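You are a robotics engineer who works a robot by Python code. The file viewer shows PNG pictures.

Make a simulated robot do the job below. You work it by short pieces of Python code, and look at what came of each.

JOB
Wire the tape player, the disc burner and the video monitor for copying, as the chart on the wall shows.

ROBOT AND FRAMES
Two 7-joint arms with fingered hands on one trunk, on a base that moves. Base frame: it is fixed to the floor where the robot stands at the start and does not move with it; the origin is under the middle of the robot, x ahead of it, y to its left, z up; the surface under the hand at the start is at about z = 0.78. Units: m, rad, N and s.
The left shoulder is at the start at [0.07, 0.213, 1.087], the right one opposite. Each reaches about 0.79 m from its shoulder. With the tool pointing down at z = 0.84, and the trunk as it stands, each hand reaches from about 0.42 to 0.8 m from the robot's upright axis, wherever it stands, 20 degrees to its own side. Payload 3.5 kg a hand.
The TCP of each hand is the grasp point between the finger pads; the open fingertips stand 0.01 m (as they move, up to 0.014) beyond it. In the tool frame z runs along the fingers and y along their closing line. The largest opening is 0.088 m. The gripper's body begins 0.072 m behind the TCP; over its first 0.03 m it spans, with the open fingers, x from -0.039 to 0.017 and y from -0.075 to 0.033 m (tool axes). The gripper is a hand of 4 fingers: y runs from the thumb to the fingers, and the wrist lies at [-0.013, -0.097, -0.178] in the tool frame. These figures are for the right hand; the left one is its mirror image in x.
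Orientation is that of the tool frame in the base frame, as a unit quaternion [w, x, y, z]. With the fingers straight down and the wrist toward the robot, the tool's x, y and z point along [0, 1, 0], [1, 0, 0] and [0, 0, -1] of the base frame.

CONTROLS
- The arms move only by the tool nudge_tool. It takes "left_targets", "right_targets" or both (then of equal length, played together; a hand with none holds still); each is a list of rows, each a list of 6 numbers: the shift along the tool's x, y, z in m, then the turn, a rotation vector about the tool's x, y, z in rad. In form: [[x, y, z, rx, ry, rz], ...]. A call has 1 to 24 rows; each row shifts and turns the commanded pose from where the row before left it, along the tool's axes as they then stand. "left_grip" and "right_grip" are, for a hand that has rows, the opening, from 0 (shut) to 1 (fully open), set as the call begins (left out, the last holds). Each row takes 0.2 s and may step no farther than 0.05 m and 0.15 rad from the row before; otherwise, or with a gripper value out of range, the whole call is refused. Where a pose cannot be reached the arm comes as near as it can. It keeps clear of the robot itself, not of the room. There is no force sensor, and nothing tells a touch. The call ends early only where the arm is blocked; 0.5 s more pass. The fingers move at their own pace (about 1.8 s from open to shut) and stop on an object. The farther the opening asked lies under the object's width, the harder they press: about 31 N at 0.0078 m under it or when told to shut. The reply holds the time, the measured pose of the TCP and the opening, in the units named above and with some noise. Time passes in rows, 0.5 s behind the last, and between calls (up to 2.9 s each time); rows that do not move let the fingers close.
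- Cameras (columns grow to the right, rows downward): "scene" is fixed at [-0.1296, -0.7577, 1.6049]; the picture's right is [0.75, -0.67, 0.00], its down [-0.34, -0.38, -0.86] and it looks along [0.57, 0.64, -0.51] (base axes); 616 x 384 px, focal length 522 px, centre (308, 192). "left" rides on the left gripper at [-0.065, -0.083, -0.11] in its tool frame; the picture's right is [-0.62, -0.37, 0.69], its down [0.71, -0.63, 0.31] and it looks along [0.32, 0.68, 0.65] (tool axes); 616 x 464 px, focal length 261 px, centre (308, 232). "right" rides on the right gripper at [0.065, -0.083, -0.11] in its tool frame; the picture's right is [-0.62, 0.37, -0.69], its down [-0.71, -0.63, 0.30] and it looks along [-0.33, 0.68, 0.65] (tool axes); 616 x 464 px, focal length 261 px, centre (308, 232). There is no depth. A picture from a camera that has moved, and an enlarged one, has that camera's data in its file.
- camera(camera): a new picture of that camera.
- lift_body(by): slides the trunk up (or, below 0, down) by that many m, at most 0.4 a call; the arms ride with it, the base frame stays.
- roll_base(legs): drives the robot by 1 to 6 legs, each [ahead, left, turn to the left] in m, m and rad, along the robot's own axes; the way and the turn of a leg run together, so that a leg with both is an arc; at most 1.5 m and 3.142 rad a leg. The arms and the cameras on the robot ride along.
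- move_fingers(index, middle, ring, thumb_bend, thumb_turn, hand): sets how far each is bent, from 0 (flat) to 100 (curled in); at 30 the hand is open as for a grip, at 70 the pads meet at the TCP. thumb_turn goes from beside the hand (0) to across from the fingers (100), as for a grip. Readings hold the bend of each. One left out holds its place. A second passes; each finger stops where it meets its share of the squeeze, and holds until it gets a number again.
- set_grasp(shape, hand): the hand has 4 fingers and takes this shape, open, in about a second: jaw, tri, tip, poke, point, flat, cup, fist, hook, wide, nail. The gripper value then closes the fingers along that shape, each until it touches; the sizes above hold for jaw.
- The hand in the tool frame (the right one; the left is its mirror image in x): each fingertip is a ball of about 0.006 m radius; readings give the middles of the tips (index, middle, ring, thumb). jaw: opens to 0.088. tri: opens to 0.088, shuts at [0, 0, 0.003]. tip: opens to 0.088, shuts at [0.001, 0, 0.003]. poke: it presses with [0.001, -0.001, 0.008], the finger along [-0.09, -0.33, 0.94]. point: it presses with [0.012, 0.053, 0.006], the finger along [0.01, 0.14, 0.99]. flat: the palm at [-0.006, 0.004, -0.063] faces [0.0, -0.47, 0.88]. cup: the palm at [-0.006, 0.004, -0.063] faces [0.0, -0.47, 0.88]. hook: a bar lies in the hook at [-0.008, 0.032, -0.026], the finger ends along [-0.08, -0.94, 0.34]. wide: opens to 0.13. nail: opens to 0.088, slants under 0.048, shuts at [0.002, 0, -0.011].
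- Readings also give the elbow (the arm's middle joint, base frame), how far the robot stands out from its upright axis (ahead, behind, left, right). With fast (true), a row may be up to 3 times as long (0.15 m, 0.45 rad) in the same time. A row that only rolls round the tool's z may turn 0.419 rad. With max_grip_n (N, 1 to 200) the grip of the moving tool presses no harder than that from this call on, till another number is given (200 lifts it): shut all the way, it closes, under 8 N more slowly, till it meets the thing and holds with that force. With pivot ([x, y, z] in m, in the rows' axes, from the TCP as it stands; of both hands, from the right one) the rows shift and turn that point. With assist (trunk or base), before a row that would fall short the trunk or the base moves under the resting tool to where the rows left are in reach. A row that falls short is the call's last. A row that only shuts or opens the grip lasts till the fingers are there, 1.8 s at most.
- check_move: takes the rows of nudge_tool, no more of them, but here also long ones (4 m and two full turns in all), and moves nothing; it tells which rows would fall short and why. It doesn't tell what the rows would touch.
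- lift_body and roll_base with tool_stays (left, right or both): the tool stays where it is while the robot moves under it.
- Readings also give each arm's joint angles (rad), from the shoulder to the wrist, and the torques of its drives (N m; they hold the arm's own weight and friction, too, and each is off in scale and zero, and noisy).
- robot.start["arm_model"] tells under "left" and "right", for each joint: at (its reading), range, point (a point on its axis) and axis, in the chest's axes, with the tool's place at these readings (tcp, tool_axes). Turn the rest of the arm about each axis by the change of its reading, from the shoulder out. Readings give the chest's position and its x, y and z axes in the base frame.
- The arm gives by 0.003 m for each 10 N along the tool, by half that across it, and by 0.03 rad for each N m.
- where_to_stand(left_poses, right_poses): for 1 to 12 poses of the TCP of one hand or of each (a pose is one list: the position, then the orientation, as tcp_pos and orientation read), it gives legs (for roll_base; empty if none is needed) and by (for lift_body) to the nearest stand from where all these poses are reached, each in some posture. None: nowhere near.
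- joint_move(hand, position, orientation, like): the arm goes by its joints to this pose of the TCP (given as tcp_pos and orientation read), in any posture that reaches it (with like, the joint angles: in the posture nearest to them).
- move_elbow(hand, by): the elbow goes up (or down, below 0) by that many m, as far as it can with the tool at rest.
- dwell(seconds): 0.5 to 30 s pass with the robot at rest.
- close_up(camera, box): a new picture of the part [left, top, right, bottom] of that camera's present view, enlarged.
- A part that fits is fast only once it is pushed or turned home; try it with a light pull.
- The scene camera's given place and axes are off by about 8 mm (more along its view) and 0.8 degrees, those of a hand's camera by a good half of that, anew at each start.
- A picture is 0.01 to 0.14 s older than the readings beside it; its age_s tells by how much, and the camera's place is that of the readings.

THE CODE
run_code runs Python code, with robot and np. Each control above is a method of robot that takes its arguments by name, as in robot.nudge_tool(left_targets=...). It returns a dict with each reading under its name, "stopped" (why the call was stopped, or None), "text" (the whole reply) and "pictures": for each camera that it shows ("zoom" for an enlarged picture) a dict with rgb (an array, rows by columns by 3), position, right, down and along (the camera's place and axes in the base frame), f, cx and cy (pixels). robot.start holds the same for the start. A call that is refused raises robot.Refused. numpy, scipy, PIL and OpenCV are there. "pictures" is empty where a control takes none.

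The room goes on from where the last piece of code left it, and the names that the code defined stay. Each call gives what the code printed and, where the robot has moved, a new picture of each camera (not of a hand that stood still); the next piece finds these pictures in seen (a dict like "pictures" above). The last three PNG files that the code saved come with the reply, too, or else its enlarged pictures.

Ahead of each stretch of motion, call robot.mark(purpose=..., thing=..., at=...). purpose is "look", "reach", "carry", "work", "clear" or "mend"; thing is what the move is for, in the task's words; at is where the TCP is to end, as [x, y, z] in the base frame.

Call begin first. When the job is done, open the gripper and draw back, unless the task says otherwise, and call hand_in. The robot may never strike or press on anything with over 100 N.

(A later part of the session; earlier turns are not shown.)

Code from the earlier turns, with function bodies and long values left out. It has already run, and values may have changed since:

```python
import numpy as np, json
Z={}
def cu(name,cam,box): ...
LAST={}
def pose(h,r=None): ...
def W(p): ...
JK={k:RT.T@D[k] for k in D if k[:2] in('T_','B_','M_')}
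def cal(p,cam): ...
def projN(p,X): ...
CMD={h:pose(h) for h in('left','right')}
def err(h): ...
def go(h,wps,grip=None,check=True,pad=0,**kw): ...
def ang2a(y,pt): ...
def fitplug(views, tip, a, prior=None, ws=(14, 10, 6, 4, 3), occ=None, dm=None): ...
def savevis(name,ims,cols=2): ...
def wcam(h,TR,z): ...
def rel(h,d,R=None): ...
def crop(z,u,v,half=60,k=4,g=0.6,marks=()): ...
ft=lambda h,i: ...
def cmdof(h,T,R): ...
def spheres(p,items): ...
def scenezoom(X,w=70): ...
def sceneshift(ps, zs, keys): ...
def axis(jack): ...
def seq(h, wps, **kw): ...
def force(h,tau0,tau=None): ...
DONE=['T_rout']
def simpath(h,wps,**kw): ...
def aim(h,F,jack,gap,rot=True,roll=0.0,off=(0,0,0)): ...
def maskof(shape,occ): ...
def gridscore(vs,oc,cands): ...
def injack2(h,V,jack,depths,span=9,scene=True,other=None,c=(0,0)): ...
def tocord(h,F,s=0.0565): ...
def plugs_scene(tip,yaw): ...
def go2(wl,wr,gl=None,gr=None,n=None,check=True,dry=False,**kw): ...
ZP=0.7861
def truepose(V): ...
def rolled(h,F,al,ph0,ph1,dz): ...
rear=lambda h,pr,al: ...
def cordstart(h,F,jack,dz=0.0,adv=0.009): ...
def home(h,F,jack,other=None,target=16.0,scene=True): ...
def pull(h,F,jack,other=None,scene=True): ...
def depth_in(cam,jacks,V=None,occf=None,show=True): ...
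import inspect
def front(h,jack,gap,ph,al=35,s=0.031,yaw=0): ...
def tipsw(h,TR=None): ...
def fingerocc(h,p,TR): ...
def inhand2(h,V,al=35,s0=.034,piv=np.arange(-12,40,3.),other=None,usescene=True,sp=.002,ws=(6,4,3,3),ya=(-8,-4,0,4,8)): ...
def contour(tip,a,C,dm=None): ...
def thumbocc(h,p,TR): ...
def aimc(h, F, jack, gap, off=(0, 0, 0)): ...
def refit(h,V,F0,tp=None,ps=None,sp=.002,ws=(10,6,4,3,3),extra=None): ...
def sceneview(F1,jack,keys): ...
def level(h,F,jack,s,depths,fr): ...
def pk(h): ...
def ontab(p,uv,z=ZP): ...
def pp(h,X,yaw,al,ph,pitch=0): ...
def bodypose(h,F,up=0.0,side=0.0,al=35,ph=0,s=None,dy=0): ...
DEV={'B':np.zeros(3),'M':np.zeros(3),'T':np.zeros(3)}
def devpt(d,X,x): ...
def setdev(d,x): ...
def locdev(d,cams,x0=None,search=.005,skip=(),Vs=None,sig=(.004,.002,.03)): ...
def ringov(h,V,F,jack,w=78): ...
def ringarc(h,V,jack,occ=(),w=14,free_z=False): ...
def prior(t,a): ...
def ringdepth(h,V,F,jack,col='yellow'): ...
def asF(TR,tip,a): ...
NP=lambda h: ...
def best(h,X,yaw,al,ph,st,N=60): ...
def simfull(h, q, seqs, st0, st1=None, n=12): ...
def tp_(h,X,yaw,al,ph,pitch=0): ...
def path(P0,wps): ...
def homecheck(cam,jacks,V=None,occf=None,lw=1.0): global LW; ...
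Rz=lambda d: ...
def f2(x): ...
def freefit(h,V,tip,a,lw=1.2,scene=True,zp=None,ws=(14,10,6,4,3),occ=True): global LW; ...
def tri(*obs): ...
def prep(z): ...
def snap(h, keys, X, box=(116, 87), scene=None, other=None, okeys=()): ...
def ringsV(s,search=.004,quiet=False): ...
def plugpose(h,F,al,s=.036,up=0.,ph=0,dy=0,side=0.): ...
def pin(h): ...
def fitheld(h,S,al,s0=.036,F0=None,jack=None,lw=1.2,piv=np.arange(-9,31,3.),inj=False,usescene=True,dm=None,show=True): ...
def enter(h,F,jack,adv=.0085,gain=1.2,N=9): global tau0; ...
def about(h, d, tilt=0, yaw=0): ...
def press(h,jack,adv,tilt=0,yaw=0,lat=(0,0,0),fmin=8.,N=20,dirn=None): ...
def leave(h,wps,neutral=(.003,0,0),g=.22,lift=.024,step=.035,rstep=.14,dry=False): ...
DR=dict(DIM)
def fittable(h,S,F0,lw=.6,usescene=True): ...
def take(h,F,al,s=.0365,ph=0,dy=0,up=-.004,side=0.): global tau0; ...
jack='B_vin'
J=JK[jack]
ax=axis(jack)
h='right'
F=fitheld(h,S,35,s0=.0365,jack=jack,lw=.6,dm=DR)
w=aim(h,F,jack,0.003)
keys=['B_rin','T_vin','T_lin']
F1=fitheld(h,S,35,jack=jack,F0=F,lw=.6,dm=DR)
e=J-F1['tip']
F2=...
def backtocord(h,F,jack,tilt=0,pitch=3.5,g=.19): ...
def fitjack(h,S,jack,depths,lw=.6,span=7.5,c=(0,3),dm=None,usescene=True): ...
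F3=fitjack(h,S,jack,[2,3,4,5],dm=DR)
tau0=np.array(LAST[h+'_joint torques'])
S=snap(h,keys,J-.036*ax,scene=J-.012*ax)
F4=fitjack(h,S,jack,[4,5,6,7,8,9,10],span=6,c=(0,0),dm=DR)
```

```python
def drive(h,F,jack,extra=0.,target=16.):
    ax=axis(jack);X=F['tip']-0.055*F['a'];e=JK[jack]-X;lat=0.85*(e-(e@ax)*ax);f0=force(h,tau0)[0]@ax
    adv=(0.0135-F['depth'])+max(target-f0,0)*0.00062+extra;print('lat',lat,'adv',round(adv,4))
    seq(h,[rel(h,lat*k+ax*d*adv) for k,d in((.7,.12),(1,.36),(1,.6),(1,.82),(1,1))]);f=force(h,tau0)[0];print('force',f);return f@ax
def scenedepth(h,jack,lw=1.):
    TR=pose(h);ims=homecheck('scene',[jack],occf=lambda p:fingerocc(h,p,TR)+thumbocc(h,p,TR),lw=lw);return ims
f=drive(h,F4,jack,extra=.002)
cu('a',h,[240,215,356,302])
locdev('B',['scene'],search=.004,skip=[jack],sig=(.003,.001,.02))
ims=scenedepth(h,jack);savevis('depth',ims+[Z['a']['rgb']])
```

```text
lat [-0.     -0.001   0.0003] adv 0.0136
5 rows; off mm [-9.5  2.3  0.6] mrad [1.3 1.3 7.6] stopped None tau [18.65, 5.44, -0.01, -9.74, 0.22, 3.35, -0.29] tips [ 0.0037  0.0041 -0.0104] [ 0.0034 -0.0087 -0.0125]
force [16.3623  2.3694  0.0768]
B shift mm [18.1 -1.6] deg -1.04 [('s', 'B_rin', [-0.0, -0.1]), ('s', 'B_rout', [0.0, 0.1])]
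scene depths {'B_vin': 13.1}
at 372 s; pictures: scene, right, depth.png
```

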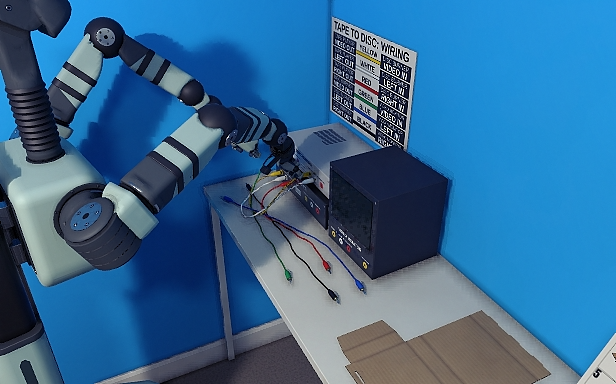

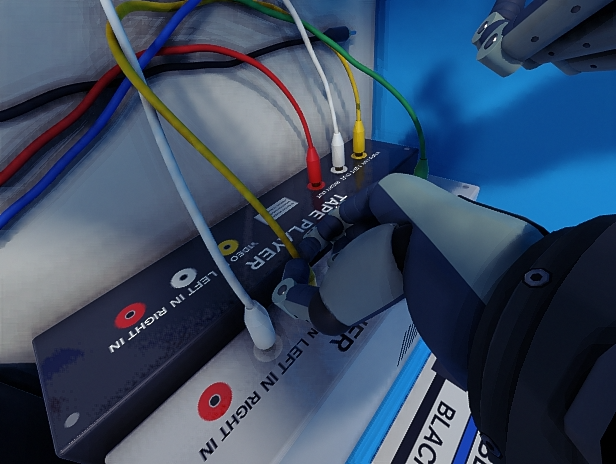

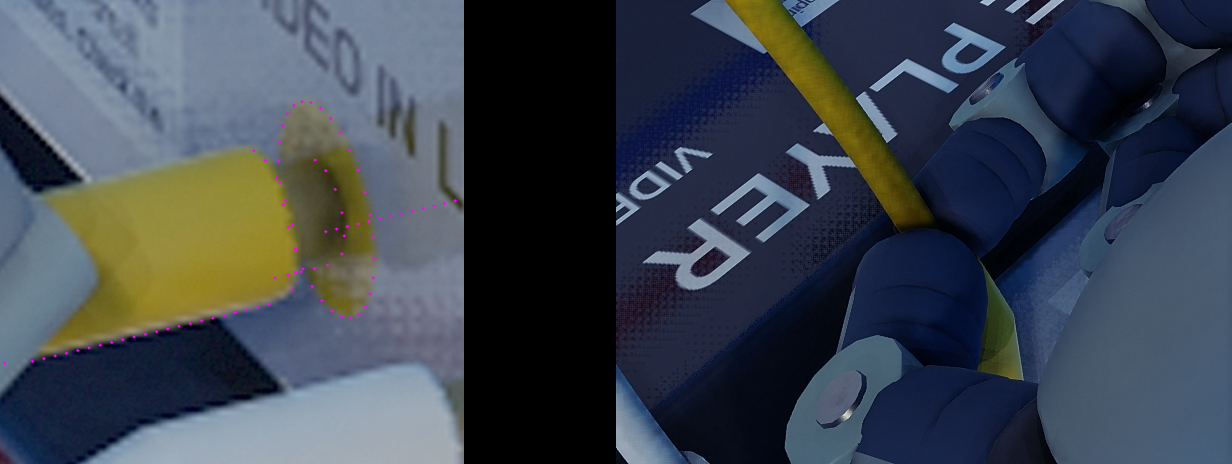

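```python
def tug(h,jack,f,c=.00062,lat=(0,0,0)):
    ax=axis(jack);d=f*c+0.0034
    seq(h,[rel(h,(-ax*d+np.array(lat))*k) for k in(.35,.7,1)]);f=force(h,tau0)[0];print('pull',f);return f
def homecheck2(*a,**k):
    import io,contextlib
    b=io.StringIO()
    with contextlib.redirect_stdout(b):ims=homecheck(*a,**k)
    s=b.getvalue();print(s.strip());return eval(s[s.index('{'):]),ims
def scenedepth(h,jack,lw=1.):
    TR=pose(h);d,ims=homecheck2('scene',[jack],occf=lambda p:fingerocc(h,p,TR)+thumbocc(h,p,TR),lw=lw);return d[jack],ims
tug(h,jack,f,lat=(0,.0008,0))
d,ims=scenedepth(h,jack);savevis('depth',ims)
assert d>12.8
DONE.append('B_vin')
jack='B_lin';J=JK[jack];ax=axis(jack);yj=np.degrees(np.arctan2(ax[1],ax[0]));a=ang2a(np.radians(yj),np.radians(2));X=J+(.010-.0572)*a
wps=[pp(h,X+[-.006,.012,.02],yj,35,2),pp(h,X+[-.002,0,.008],yj,35,-8),pp(h,X+[0,0,-.001],yj,35,-8)]
robot.mark(purpose='mend',thing="white cable's right plug, not yet home",at=[float(x) for x in W(wps[-1][0])])
r=leave(h,wps,neutral=(.002,0,0),g=.17,lift=.016,step=.02)
keys=['B_rin','T_vin','T_lin','T_rin']
S=snap(h,keys,J-.04*ax,scene=J-.015*ax);F3=fitjack(h,S,jack,[9,10,11],span=4.5,c=(0,1),dm=DR,lw=1.2)
```

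```text
3 rows; off mm [0.1 0.9 1.7] mrad [-0.6 -6.7  3.7] stopped None tau [15.23, 2.46, 2.96, -3.85, -0.07, 0.25, 0.12] tips [ 0.0025  0.0037 -0.01  ] [ 0.0018 -0.0075 -0.0109]
pull [-0.6762 -0.5639 -0.1287]
scene depths {'B_vin': 13.3}
8 rows [[-2.   0.5  1.2]
 [-1.2 -1.2  1.9]] None [2.012, 0.26, 0.637, 1.478, -0.044, 0.061, -1.672]
right rings {'B_rin': ([1.1, -0.7], True), 'T_vin': ([1.3, -1.0], True), 'T_lin': ([1.2, -1.0], True), 'T_rin': ([1.1, -0.9], True)}
scene shift px [0.1 0.6] 1
depth mm 10.2 yaw,pitch [-0.8  0.4] pinch s 58.3 off axis [-0.  -1.3 -2.4] true-cmd [-1.3  0.1  0.7] inl 1.0 89
at 375 s; pictures: scene, right, depth.png, fit.png
```

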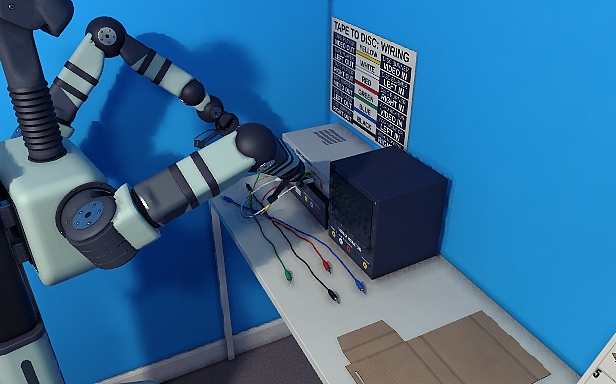

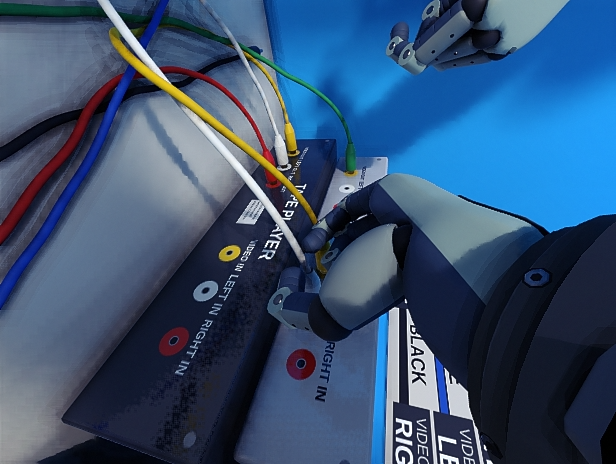

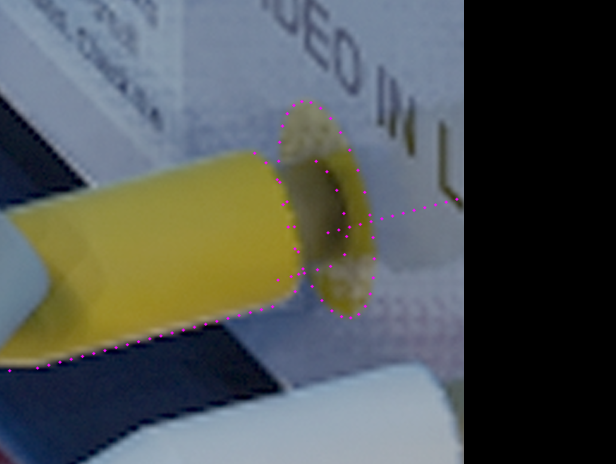

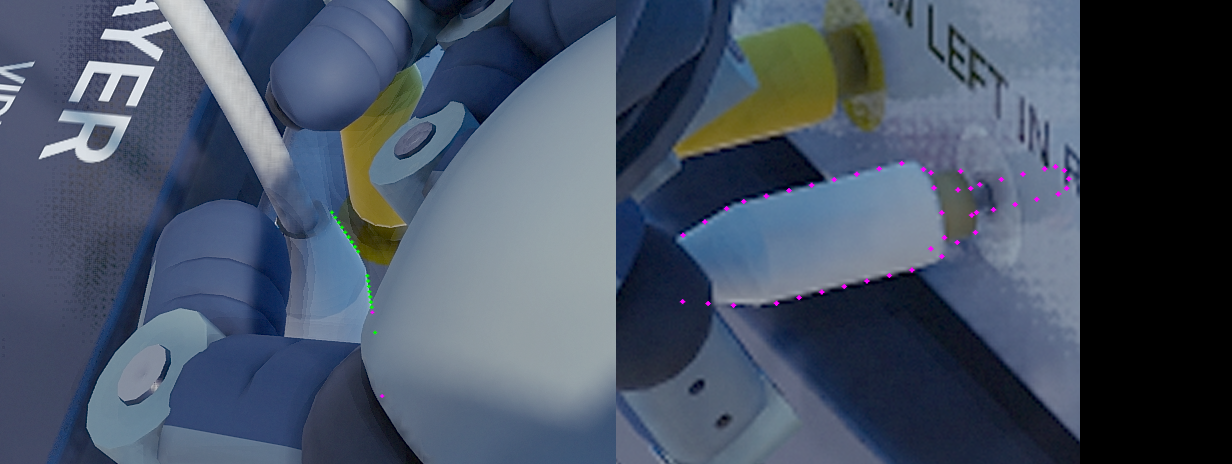

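```python
tau0=np.array(LAST[h+'_joint torques'])
w=tocord(h,F3);w=(w[0]+[0,0,-.0004],w[1]);print(w[0]-CMD[h][0])
seq(h,[w]*4,right_grip=0.0,max_grip_n=10);cu('a',h,[240,215,356,302])
seq(h,[rel(h,ax*d+np.array([0,-.0008,.0003])*k) for d,k in((.002,.2),(.006,.5),(.010,.8),(.0135,1),(.0155,1))]);f=force(h,tau0)[0];print('force',f);f=f@ax
cu('b',h,[240,215,356,302])
d,ims=scenedepth(h,jack,lw=1.3);savevis('depth',ims+[Z['a']['rgb'],Z['b']['rgb']],3)
```

```text
[0.0018 0.0013 0.0019]
4 rows; off mm [-1.1  0.7  1.5] mrad [-1.2 -1.2  1.9] stopped None tau [15.32, -0.32, 5.96, -3.41, -0.95, 0.49, 0.06] tips [ 0.0026  0.0037 -0.01  ] [ 0.0032 -0.0079 -0.011 ]
5 rows; off mm [-9.5  2.   0.9] mrad [-4.1  2.3  9.8] stopped None tau [17.99, 2.67, 4.53, -9.32, -0.56, 2.85, -0.27] tips [ 0.0055  0.0031 -0.011 ] [ 0.003  -0.0081 -0.012 ]
force [15.1849  2.5264  0.3219]
scene depths {'B_lin': 15.3}
at 379 s; pictures: scene, right, depth.png
```

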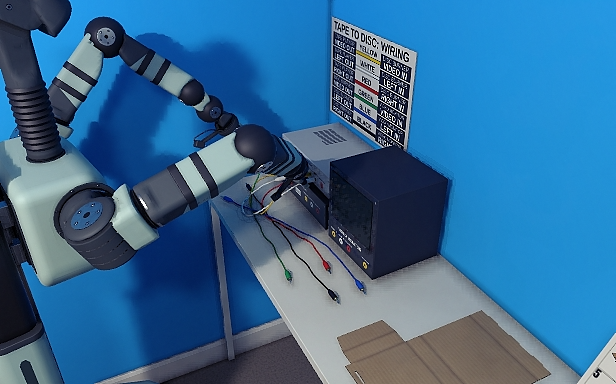

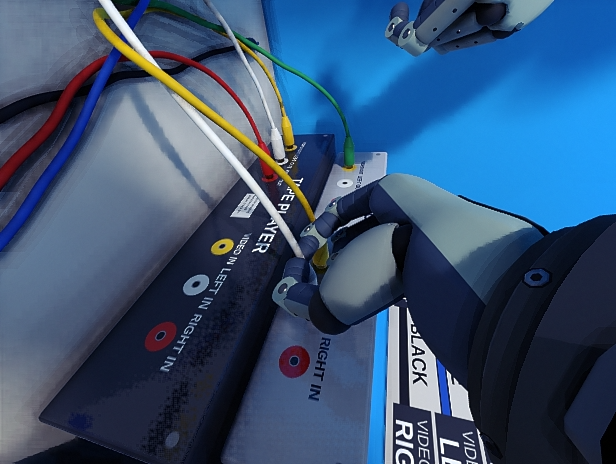

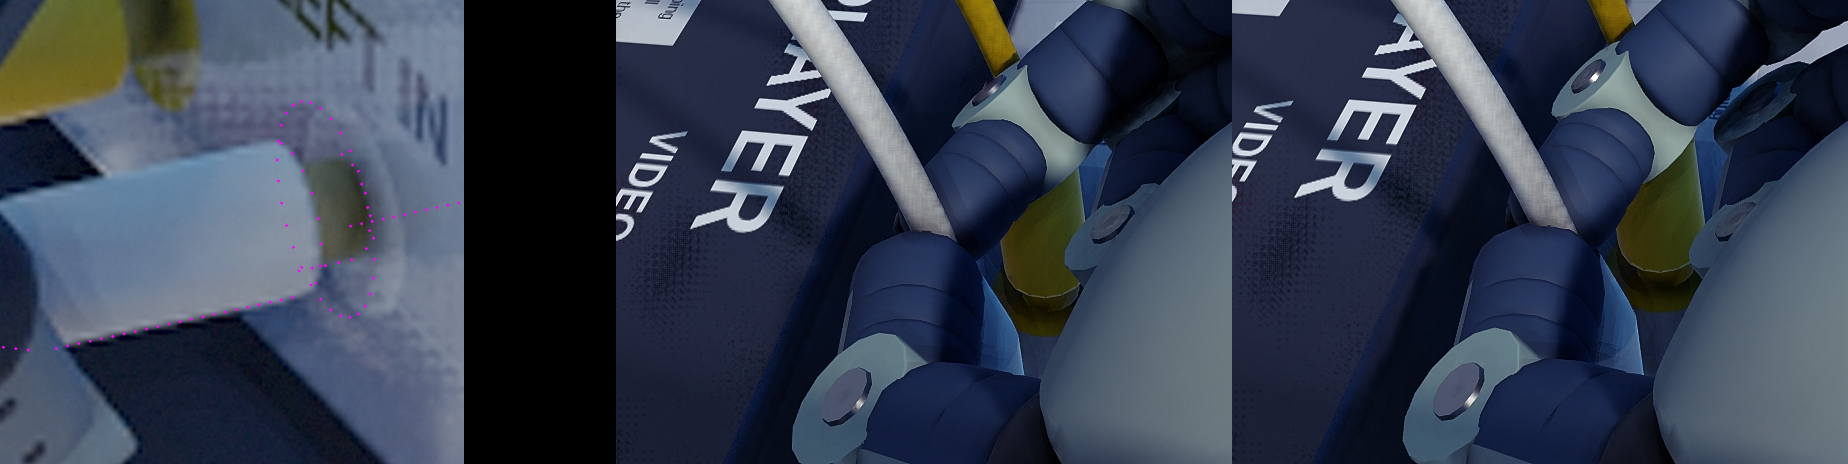

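```python
def tug(h,jack,f,c=.0007,lat=(0,0,0)):
    ax=axis(jack);d=f*c+0.0052
    seq(h,[rel(h,(-ax*d+np.array(lat))*k) for k in(.35,.7,1)]);f=force(h,tau0)[0];print('pull',f);return f
z0=scenezoom(J-.012*ax,40)
tug(h,jack,f,lat=(0,.0008,0))
z1=scenezoom(J-.012*ax,40)
locdev('B',['scene'],search=.004,skip=[jack],sig=(.003,.001,.02))
savevis('g',[(255*(z['rgb']/255.)**.7).astype('u1') for z in(z0,z1)])
LW=.6;FR=plugs_scene((.555,.089,ZP),-96)
```

```text
3 rows; off mm [1.7 0.5 2.2] mrad [-1.3 -5.4 -2.9] stopped None tau [14.72, -1.15, 6.11, -0.96, -1.14, -0.33, 0.17] tips [ 0.0043  0.0035 -0.0106] [ 0.0014 -0.0067 -0.011 ]
pull [-4.1644 -0.1618  1.0597]
B shift mm [18.5 -2. ] deg -0.91 [('s', 'B_rin', [-0.0, -0.0])]
scene plug [0.5528 0.0888 0.7861] -97.5 0.7
at 380 s; pictures: scene, right, g.png
```

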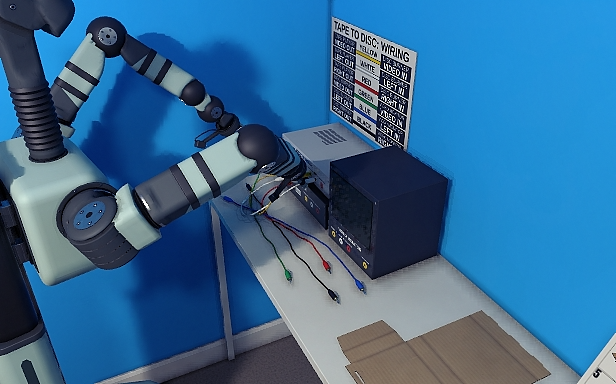

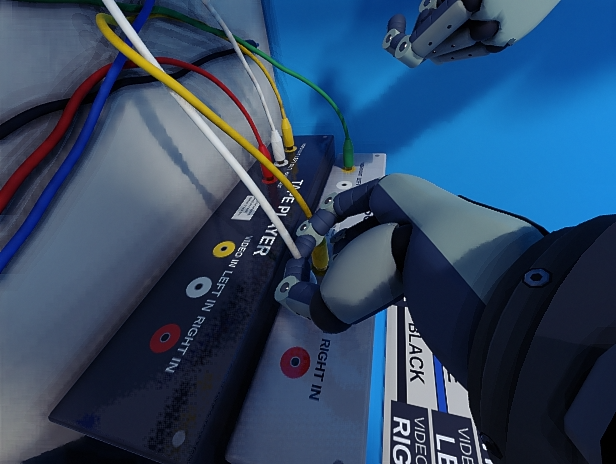

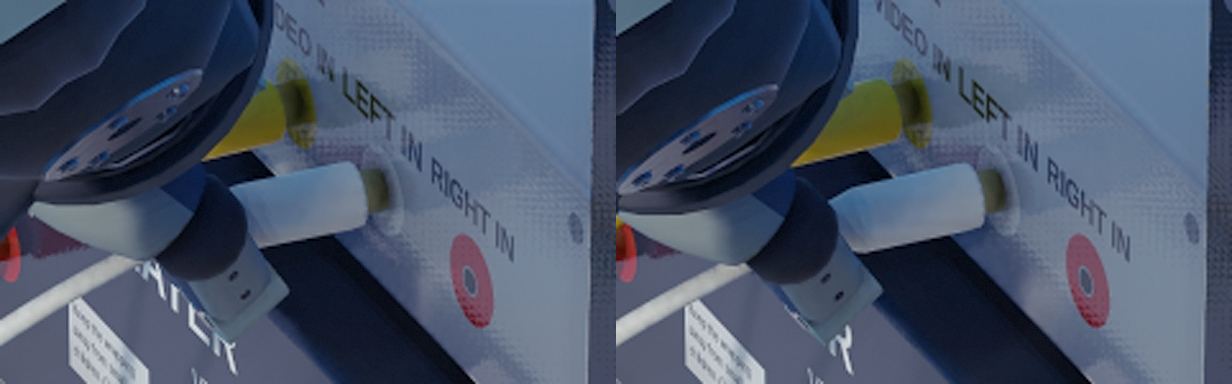

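```python
h='right'
T,R=bodypose(h,FR,up=.015,al=35,s=.0365,ph=-1)
wps=[pp(h,[.562,.29,.915],-22,35,-5),pp(h,[.55,.175,.855],-72,35,-1),cmdof(h,T,R)]
res=simpath(h,wps,step=.035,rstep=.14)
robot.mark(purpose='reach',thing="red cable's right plug",at=[float(x) for x in W(T)])
r=leave(h,wps,neutral=(.003,0,0),g=.2,lift=.018)
if r:
    S=snap(h,['T_rin','M_vin','M_lin','M_rin'],FR['tip']-.03*FR['a'],scene=FR['tip']-.03*FR['a'])
    FR=fittable(h,S,FR)
```

```text
max t {'elb': np.float64(0.113), 'j5': np.float64(0.262), 'wr': np.float64(0.231), 'j7': np.float64(0.266), 'cam': np.float64(0.26), 'tcp': np.float64(0.338)} min cam z 0.844 err 0.0 q end [ 1.84  0.03  0.65  1.39  1.32  0.21 -0.07]
every row is in reach
16 rows [[-1.2  2.4  1.1]
 [ 1.1 -5.3  4.4]] None [1.89, -0.033, 0.536, 1.435, 1.23, 0.138, -0.005]
right rings {'M_vin': ([-0.3, 0.0], True), 'M_lin': ([-0.3, 0.1], True), 'M_rin': ([-0.5, 0.1], True)}
plug [0.5527 0.0884 0.7864] yaw -97.3 inl 0.75 true-cmd [0.  1.2 0.1]
at 383 s; pictures: scene, right, fit.png
```

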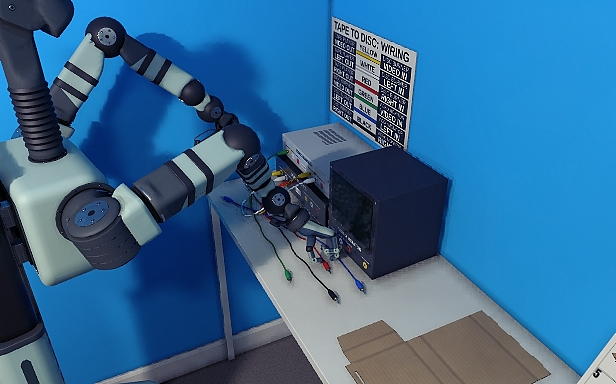

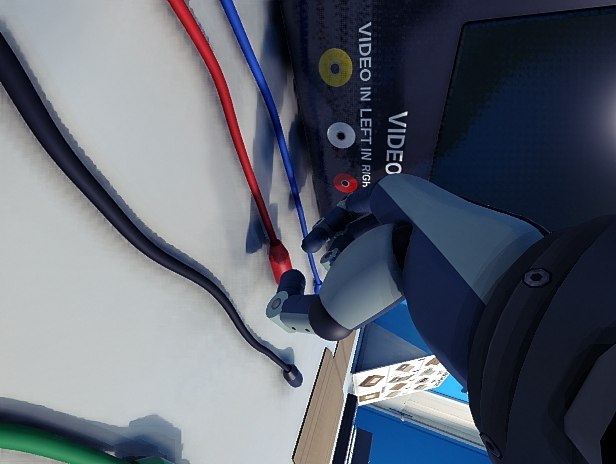

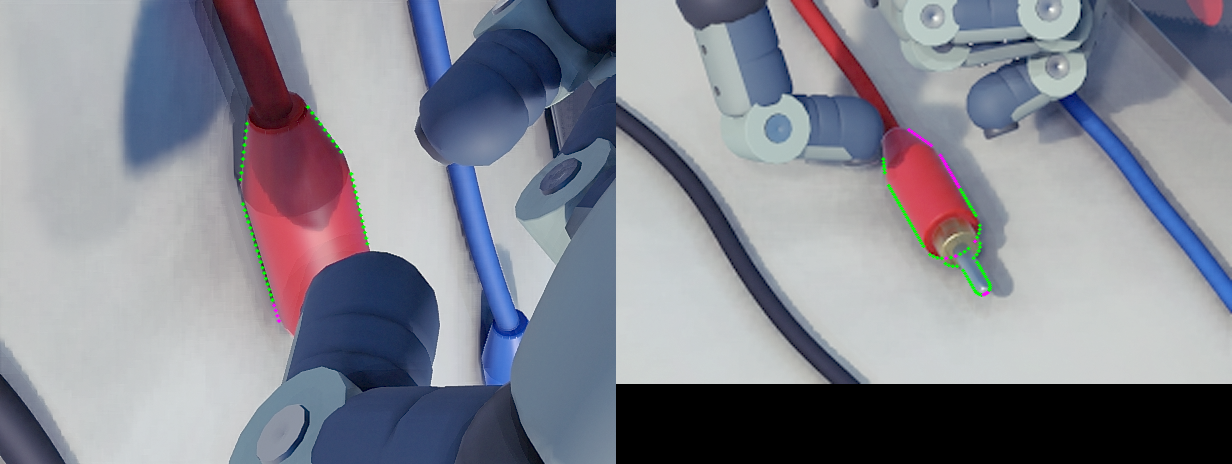

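```python
h='right'
take(h,FR,35,ph=-1,up=-.003)
assert .008<LAST[h+'_finger_gap']<.0135
jack='B_rin';J=JK[jack];ax=axis(jack);yj=np.degrees(np.arctan2(ax[1],ax[0]));al,ph=32,-6
wps=[rel(h,[-.001,.001,.026]),pp(h,[.545,.185,.855],-68,35,-2,5),pp(h,[.556,.268,.893],-26,34,-5,3),pp(h,J-.048*ax,yj,al,ph)]
res=simpath(h,wps,step=.03,rstep=.14)
robot.mark(purpose='carry',thing="red cable's right plug to the disc burner's RIGHT IN",at=[float(x) for x in W(wps[-1][0])])
r=go(h,wps,step=.03,rstep=.14,max_grip_n=4);assert r is not None
keys=['T_vin','T_lin','T_rin','B_rout','M_vin']
S=snap(h,keys,J-.044*ax,scene=J-.012*ax)
F=fitheld(h,S,35,s0=.0365,jack=jack,lw=.6,dm=DR);print(ft(h,0),ft(h,3),LAST[h+'_joint angles'])
```

```text
descend [ -1.3  -1.6 -17.6]
3 rows; off mm [-0.8  1.7  3.6] mrad [ 2.3 -9.8  1.9] stopped None | []
[[0.5709, 0.1227, 0.7872], [0.5415, 0.1271, 0.7878]] [ 0.8264 -1.113  -5.0504]
5 rows; off mm [0.6 0.5 3.7] mrad [ 0.8 -8.5  1.6] stopped None tau [12.29, -0.39, 3.13, -0.99, 0.21, -0.45, 0.04] tips [ 0.0027  0.0093 -0.0114] [ 0.0021 -0.0119 -0.0124]
[[0.568, 0.1232, 0.7863], [0.547, 0.126, 0.787]] [-2.9584  0.5191 -4.2195] 0.0097
max t {'elb': np.float64(0.13), 'j5': np.float64(0.265), 'wr': np.float64(0.236), 'j7': np.float64(0.239), 'cam': np.float64(0.257), 'tcp': np.float64(0.314)} min cam z 0.843 err 0.0 q end [ 2.09  0.24  0.45  1.48 -0.17 -0.04 -1.58]
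every row is in reach
15 rows; off mm [-0.7  0.9  1.5] mrad [ 4.3 -6.7  1.9] stopped None | []
right rings {'T_vin': ([0.2, -0.4], True), 'T_lin': ([0.3, -0.5], True), 'T_rin': ([0.4, -0.6], True), 'B_rout': ([0.3, -0.7], True)}
own  jack-tip [11.8 -4.3 -0.5] yaw,pitch [4.3 3.8] alpha 28.9 s 36.4 off [-0.1 -0.7  2.5] inl 0.93 59
scene shift px [0.1 0.2] 1
both jack-tip [11.1 -4.3 -0.4] yaw,pitch [3.3 4.2] alpha 28.3 s 37.1 off [-0.2 -1.4  2.9] inl 0.82 92
[ 0.0027  0.0093 -0.0114] [ 0.0021 -0.0119 -0.0124] [2.115, 0.236, 0.433, 1.508, -0.188, -0.023, -1.567]
at 390 s; pictures: scene, right, g.png, fit.png
```

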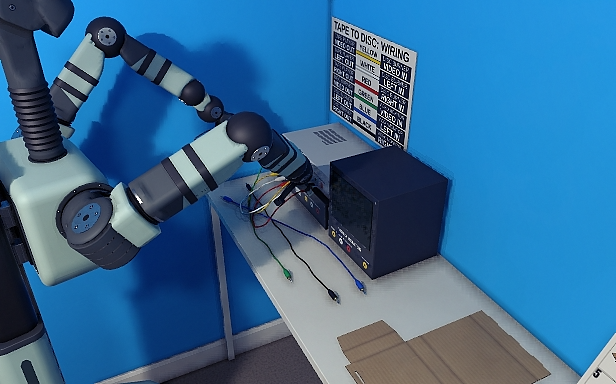

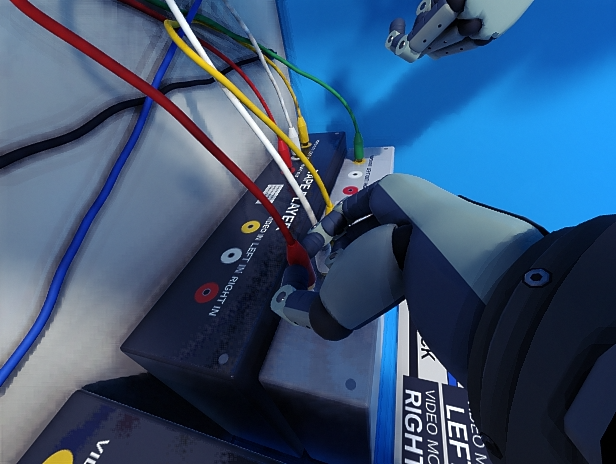

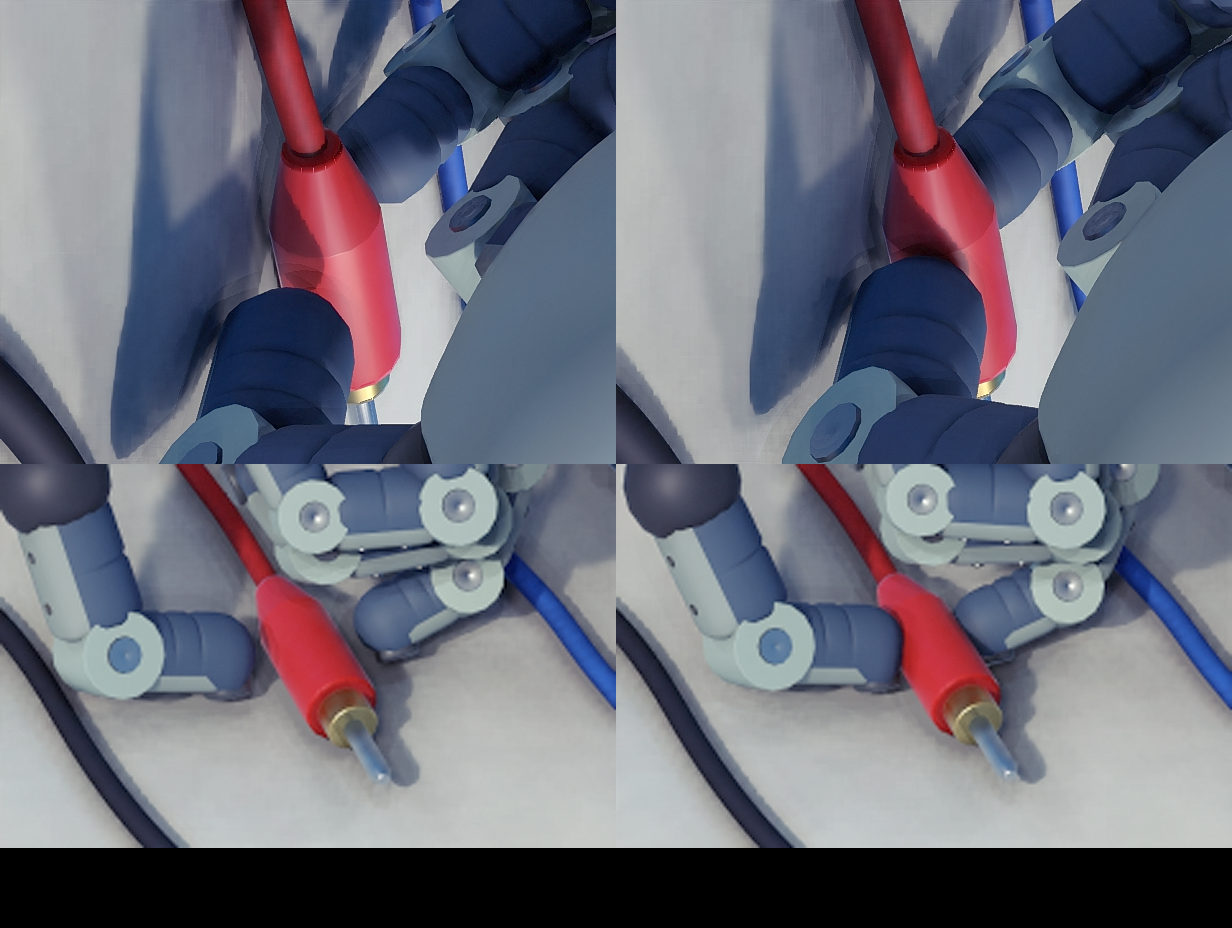

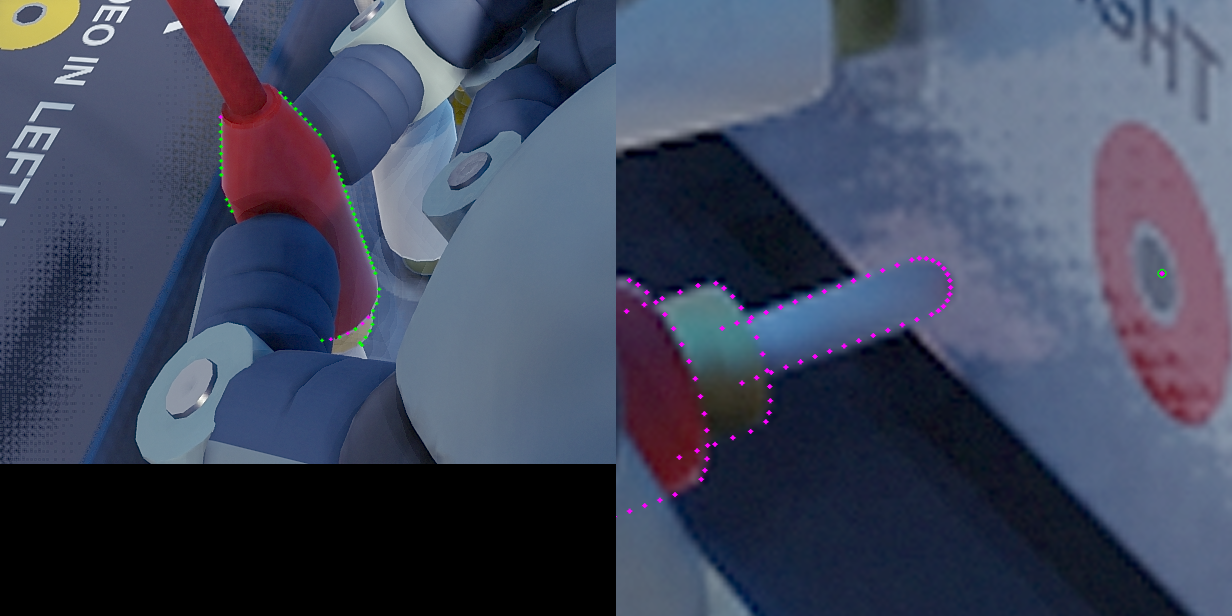

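```python
def lineup(h,F,jack,keys,lw,dm,adv=.0085,N=12,usescene=True):
    J=JK[jack];ax=axis(jack);w=aim(h,F,jack,0.003)
    go(h,[w],n=3,check=False)
    S=snap(h,keys,J-.035*ax,scene=J-.006*ax);F1=fitheld(h,S,35,jack=jack,F0=F,lw=lw,dm=dm,usescene=usescene);e=J-F1['tip']
    if F1['inl']>.7 and np.linalg.norm(F1['tip']-F1['own']['tip'])<.002 and np.linalg.norm(e[1:])<.003 and e[0]>.0003:
        enter(h,F1,jack,adv=adv,N=N)
        S=snap(h,keys,J-.03*ax,scene=J-.006*ax);return fitheld(h,S,35,jack=jack,F0=F1,inj=True,lw=lw,dm=dm,usescene=usescene)
    print('NOT ENTERED');return F1
keys=['T_vin','T_lin','T_rin']
robot.mark(purpose='work',thing="red cable's right plug into the disc burner's RIGHT IN",at=[float(x) for x in W(CMD[h][0]+[.016,0,0])])
F2=lineup(h,F,jack,keys,.6,DR)
```

```text
3 rows; off mm [-1.5  0.4  1. ] mrad [-0.5 -5.6  1. ] stopped None | []
right rings {'T_vin': ([0.3, -1.6], True), 'T_lin': ([0.2, -1.6], True), 'T_rin': ([0.1, -1.6], True)}
own  jack-tip [ 4.7  1.  -0.5] yaw,pitch [0.6 0.1] alpha 28.3 s 36.2 off [-0.  -0.6  2.5] inl 0.92 61
scene shift px [-0.   0.4] 1
both jack-tip [ 4.   0.9 -0.3] yaw,pitch [0.  0.4] alpha 28.0 s 36.8 off [-0.  -1.2  2.9] inl 0.78 92
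5 rows; off mm [-3.2  1.9 -1. ] mrad [-3.3 -6.   4.3] stopped None tau [15.96, 0.28, 3.64, -5.85, -0.34, 1.23, -0.01] tips [ 0.0031  0.0079 -0.0114] [ 0.0021 -0.0119 -0.0124]
force [ 4.914  -0.0594 -0.1053] 0.0075
right rings {'T_vin': ([0.6, -1.8], True), 'T_lin': ([0.5, -1.9], True), 'T_rin': ([0.3, -1.9], True)}
own  jack-tip [-3.8 -0.1 -0.4] yaw,pitch [-0.5  1.9] alpha 26.4 s 34.4 off [-0.1 -0.8  2.8] inl 0.89 62
scene shift px [0.1 0.4] 1
both jack-tip [-4.6 -0.4 -0.2] yaw,pitch [-1.3  2.4] alpha 25.8 s 35.2 off [-0.2 -1.6  3.3] inl 0.58 66
at 392 s; pictures: scene, right, fit.png
```

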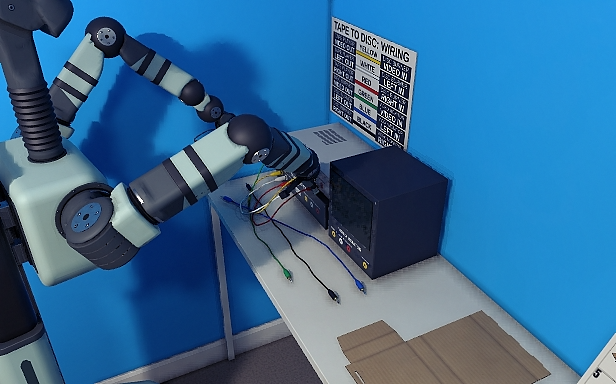

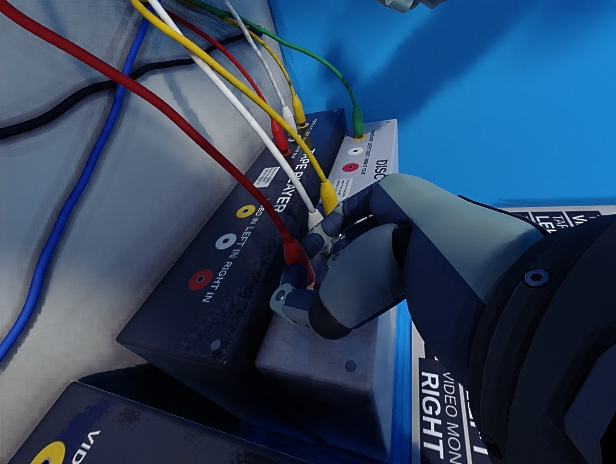

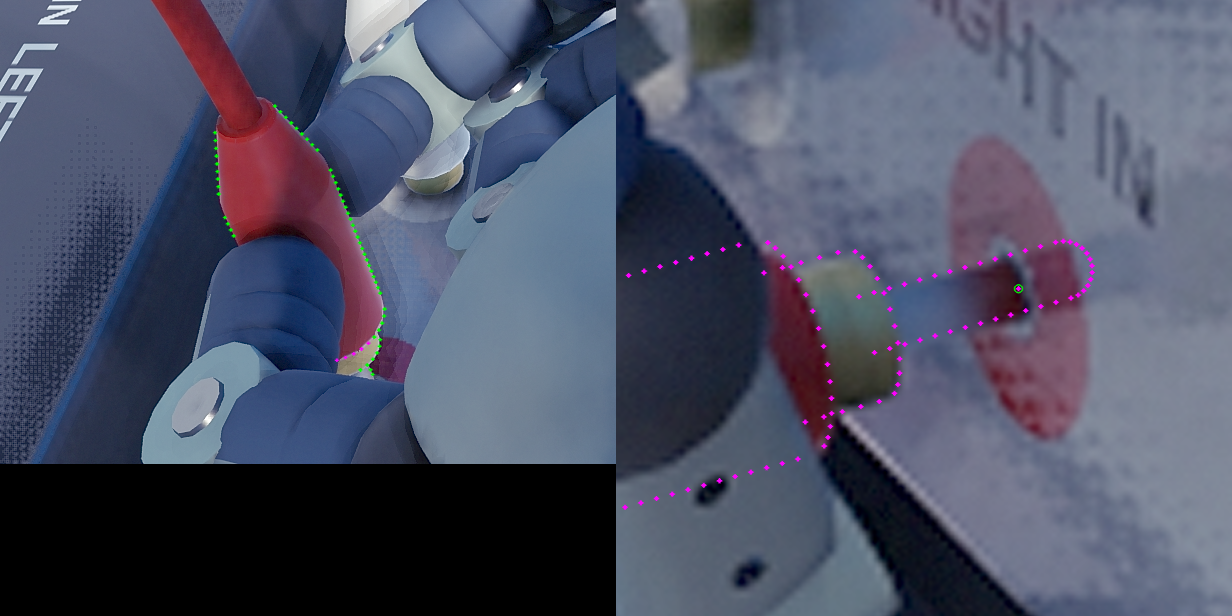

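```python
def stage2(h,F2,jack,keys,lw,dm,tilt=6,other=None,okeys=(),usescene=True):
    global tau0
    J=JK[jack];ax=axis(jack);d0=F2['depth']*1000;backtocord(h,F2,jack,tilt=tilt)
    S=snap(h,keys,J-.042*ax,scene=J-.015*ax,other=other,okeys=okeys);F3=fitjack(h,S,jack,[d0-1,d0,d0+1],dm=dm,lw=lw,usescene=usescene)
    e=F3['TR'][0]+F3['TR'][1]@pk(h)-(F3['tip']-.0565*F3['a'])
    if F3['inl']<.7 or abs(F3['depth']*1000-d0)>1.6 or np.linalg.norm(e)>.0055:print('STOP');return F3
    tau0=np.array(LAST[h+'_joint torques']);cordstart(h,F3,jack,dz=-.0004,adv=.0125-F3['depth'])
    S=snap(h,keys,J-.036*ax,scene=J-.012*ax,other=other,okeys=okeys);return fitjack(h,S,jack,[5,6,7,8,9,10,11],span=6,c=(0,0),dm=dm,lw=lw,usescene=usescene)
F4=stage2(h,F2,jack,keys,.6,DR,tilt=7)
```

```text
back [-22.4  -0.   -4.8]
5 rows; off mm [-0.7  1.6  0. ] mrad [-1.2 -3.8  1.4] stopped None tau [14.43, -0.06, 4.44, -3.26, -0.7, 0.3, 0.12] tips [ 0.0015  0.0137 -0.0098] [ 0.0023 -0.0147 -0.0113]
right rings {'T_vin': ([0.2, 1.0], True), 'T_lin': ([0.5, 1.0], True), 'T_rin': ([0.8, 1.1], True)}
depth mm 5.2 yaw,pitch [0.6 3.7] pinch s 54.8 off axis [-0.  -0.3  0.6] true-cmd [-0.3  1.1  0.6] inl 0.85 93
5 rows; off mm [-1.9  0.4  1. ] mrad [-1.4 -1.9  1.4] stopped None tau [14.51, -0.1, 4.76, -3.83, -0.69, 0.43, 0.08] tips [ 0.0038  0.0039 -0.0099] [ 0.0026 -0.0084 -0.0114]
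lat [0.     0.0005 0.0038]
4 rows; off mm [-4.8  1.   1.3] mrad [-0.9  0.4  6.1] stopped None tau [15.49, 0.65, 3.56, -6.29, -0.23, 1.59, -0.04] tips [ 0.003   0.004  -0.0095] [ 0.0025 -0.0085 -0.011 ]
force [ 8.8061  1.8242 -1.8792]
right rings {'T_vin': ([-1.2, -0.2], True), 'T_lin': ([-0.9, -0.3], True), 'T_rin': ([-0.8, -0.3], True)}
depth mm 7.7 yaw,pitch [ 0.  -1.1] pinch s 55.4 off axis [-0.   0.8 -1.2] true-cmd [-4.1  1.8  0.9] inl 0.84 90
at 396 s; pictures: scene, right, fit.png
```

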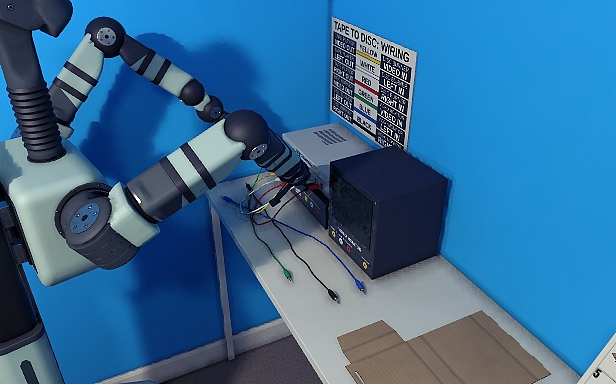

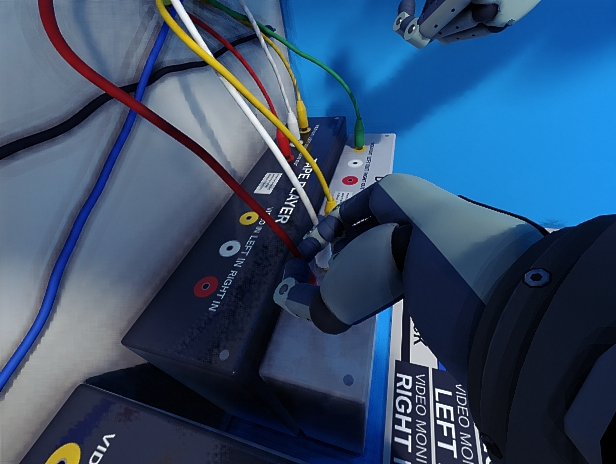

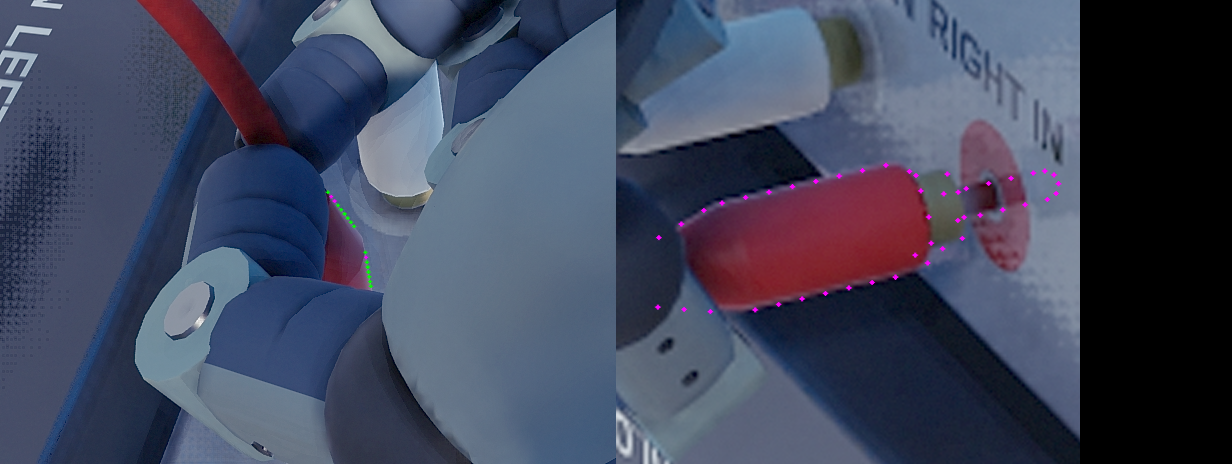

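```python
f=drive(h,F4,jack,extra=.003,target=17)
locdev('B',['scene'],search=.004,skip=[jack],sig=(.002,.001,.02))
d,ims=scenedepth(h,jack);z0=scenezoom(J-.012*ax,40)
if d>12.7:
    tug(h,jack,f,lat=(0,.0005,0));d,ims2=scenedepth(h,jack);ims+=ims2
savevis('depth',ims+[z0['rgb']],3)
```

```text
lat [ 0.      0.0001 -0.0007] adv 0.0139
5 rows; off mm [-7.2  1.6  0.9] mrad [-3.   2.2  5.5] stopped None tau [17.35, 1.39, 3.57, -8.5, -0.18, 2.55, -0.21] tips [ 0.0044  0.0031 -0.0105] [ 0.0038 -0.0085 -0.0116]
force [13.7752  2.4639 -0.7278]
B shift mm [18.5 -2. ] deg -0.91 []
scene depths {'B_rin': 11.4}
at 398 s; pictures: scene, right, depth.png
```

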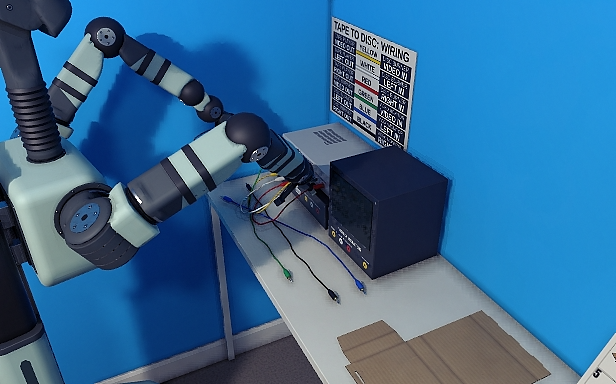

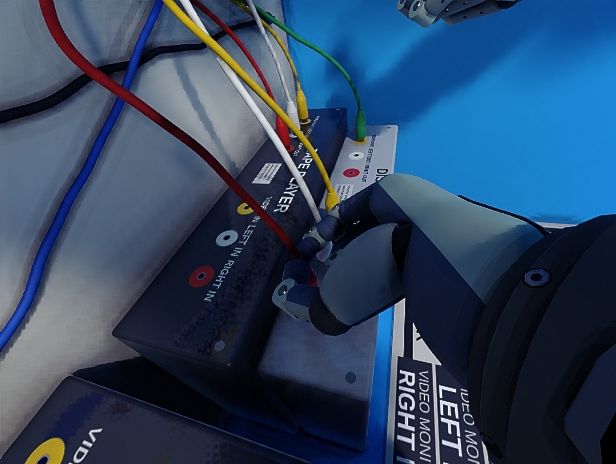

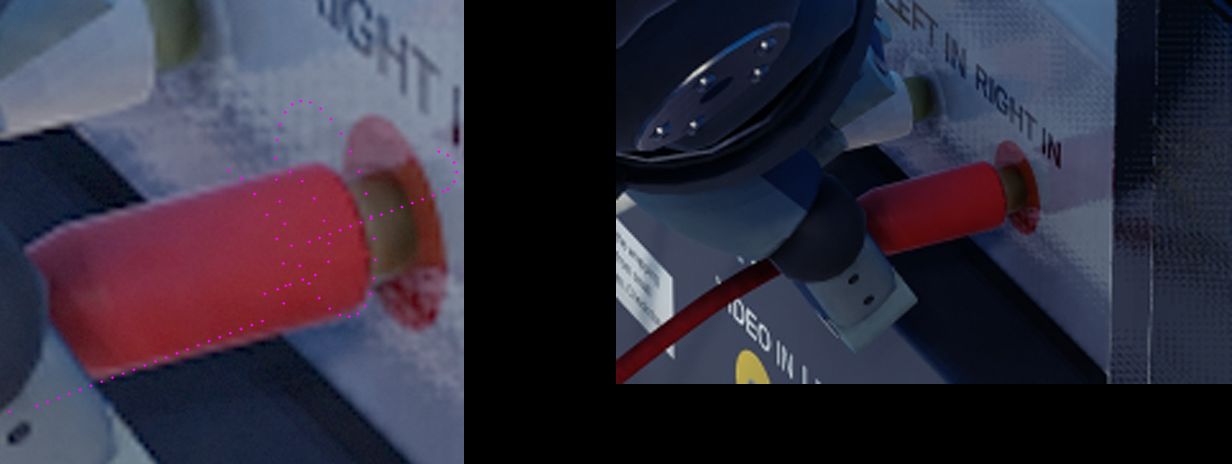

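```python
src=inspect.getsource(homecheck).replace("lw=1.0):","lw=1.0,rng=1.5):").replace("np.arange(-1.5*ppm,1.5*ppm,.15*ppm)","np.arange(-rng*ppm,rng*ppm,.15*ppm)");exec(src)
setdev('B',DEV['B']+[.0015,-.001,np.radians(.9)]);print(JK['B_rin'])
TR=pose(h);d,ims=homecheck2('scene',[jack],occf=lambda p:fingerocc(h,p,TR)+thumbocc(h,p,TR),lw=1.,rng=3)
if d[jack]>12.7:
    tug(h,jack,f,lat=(0,.0005,0));TR=pose(h);d,ims2=homecheck2('scene',[jack],occf=lambda p:fingerocc(h,p,TR)+thumbocc(h,p,TR),lw=1.,rng=3);ims+=ims2
savevis('depth',ims,3)
```

```text
[0.6461 0.3112 0.8938]
scene depths {'B_rin': 13.2}
3 rows; off mm [ 2.7 -0.3  0.7] mrad [-0.4 -6.1 -0.8] stopped None tau [14.32, -1.03, 5.16, -0.53, -0.99, -0.57, 0.27] tips [ 0.0062  0.0021 -0.0093] [ 0.0015 -0.0082 -0.0109]
pull [-6.8605 -1.6238  1.6455]
scene depths {'B_rin': 13.3}
at 399 s; pictures: scene, right, depth.png
```

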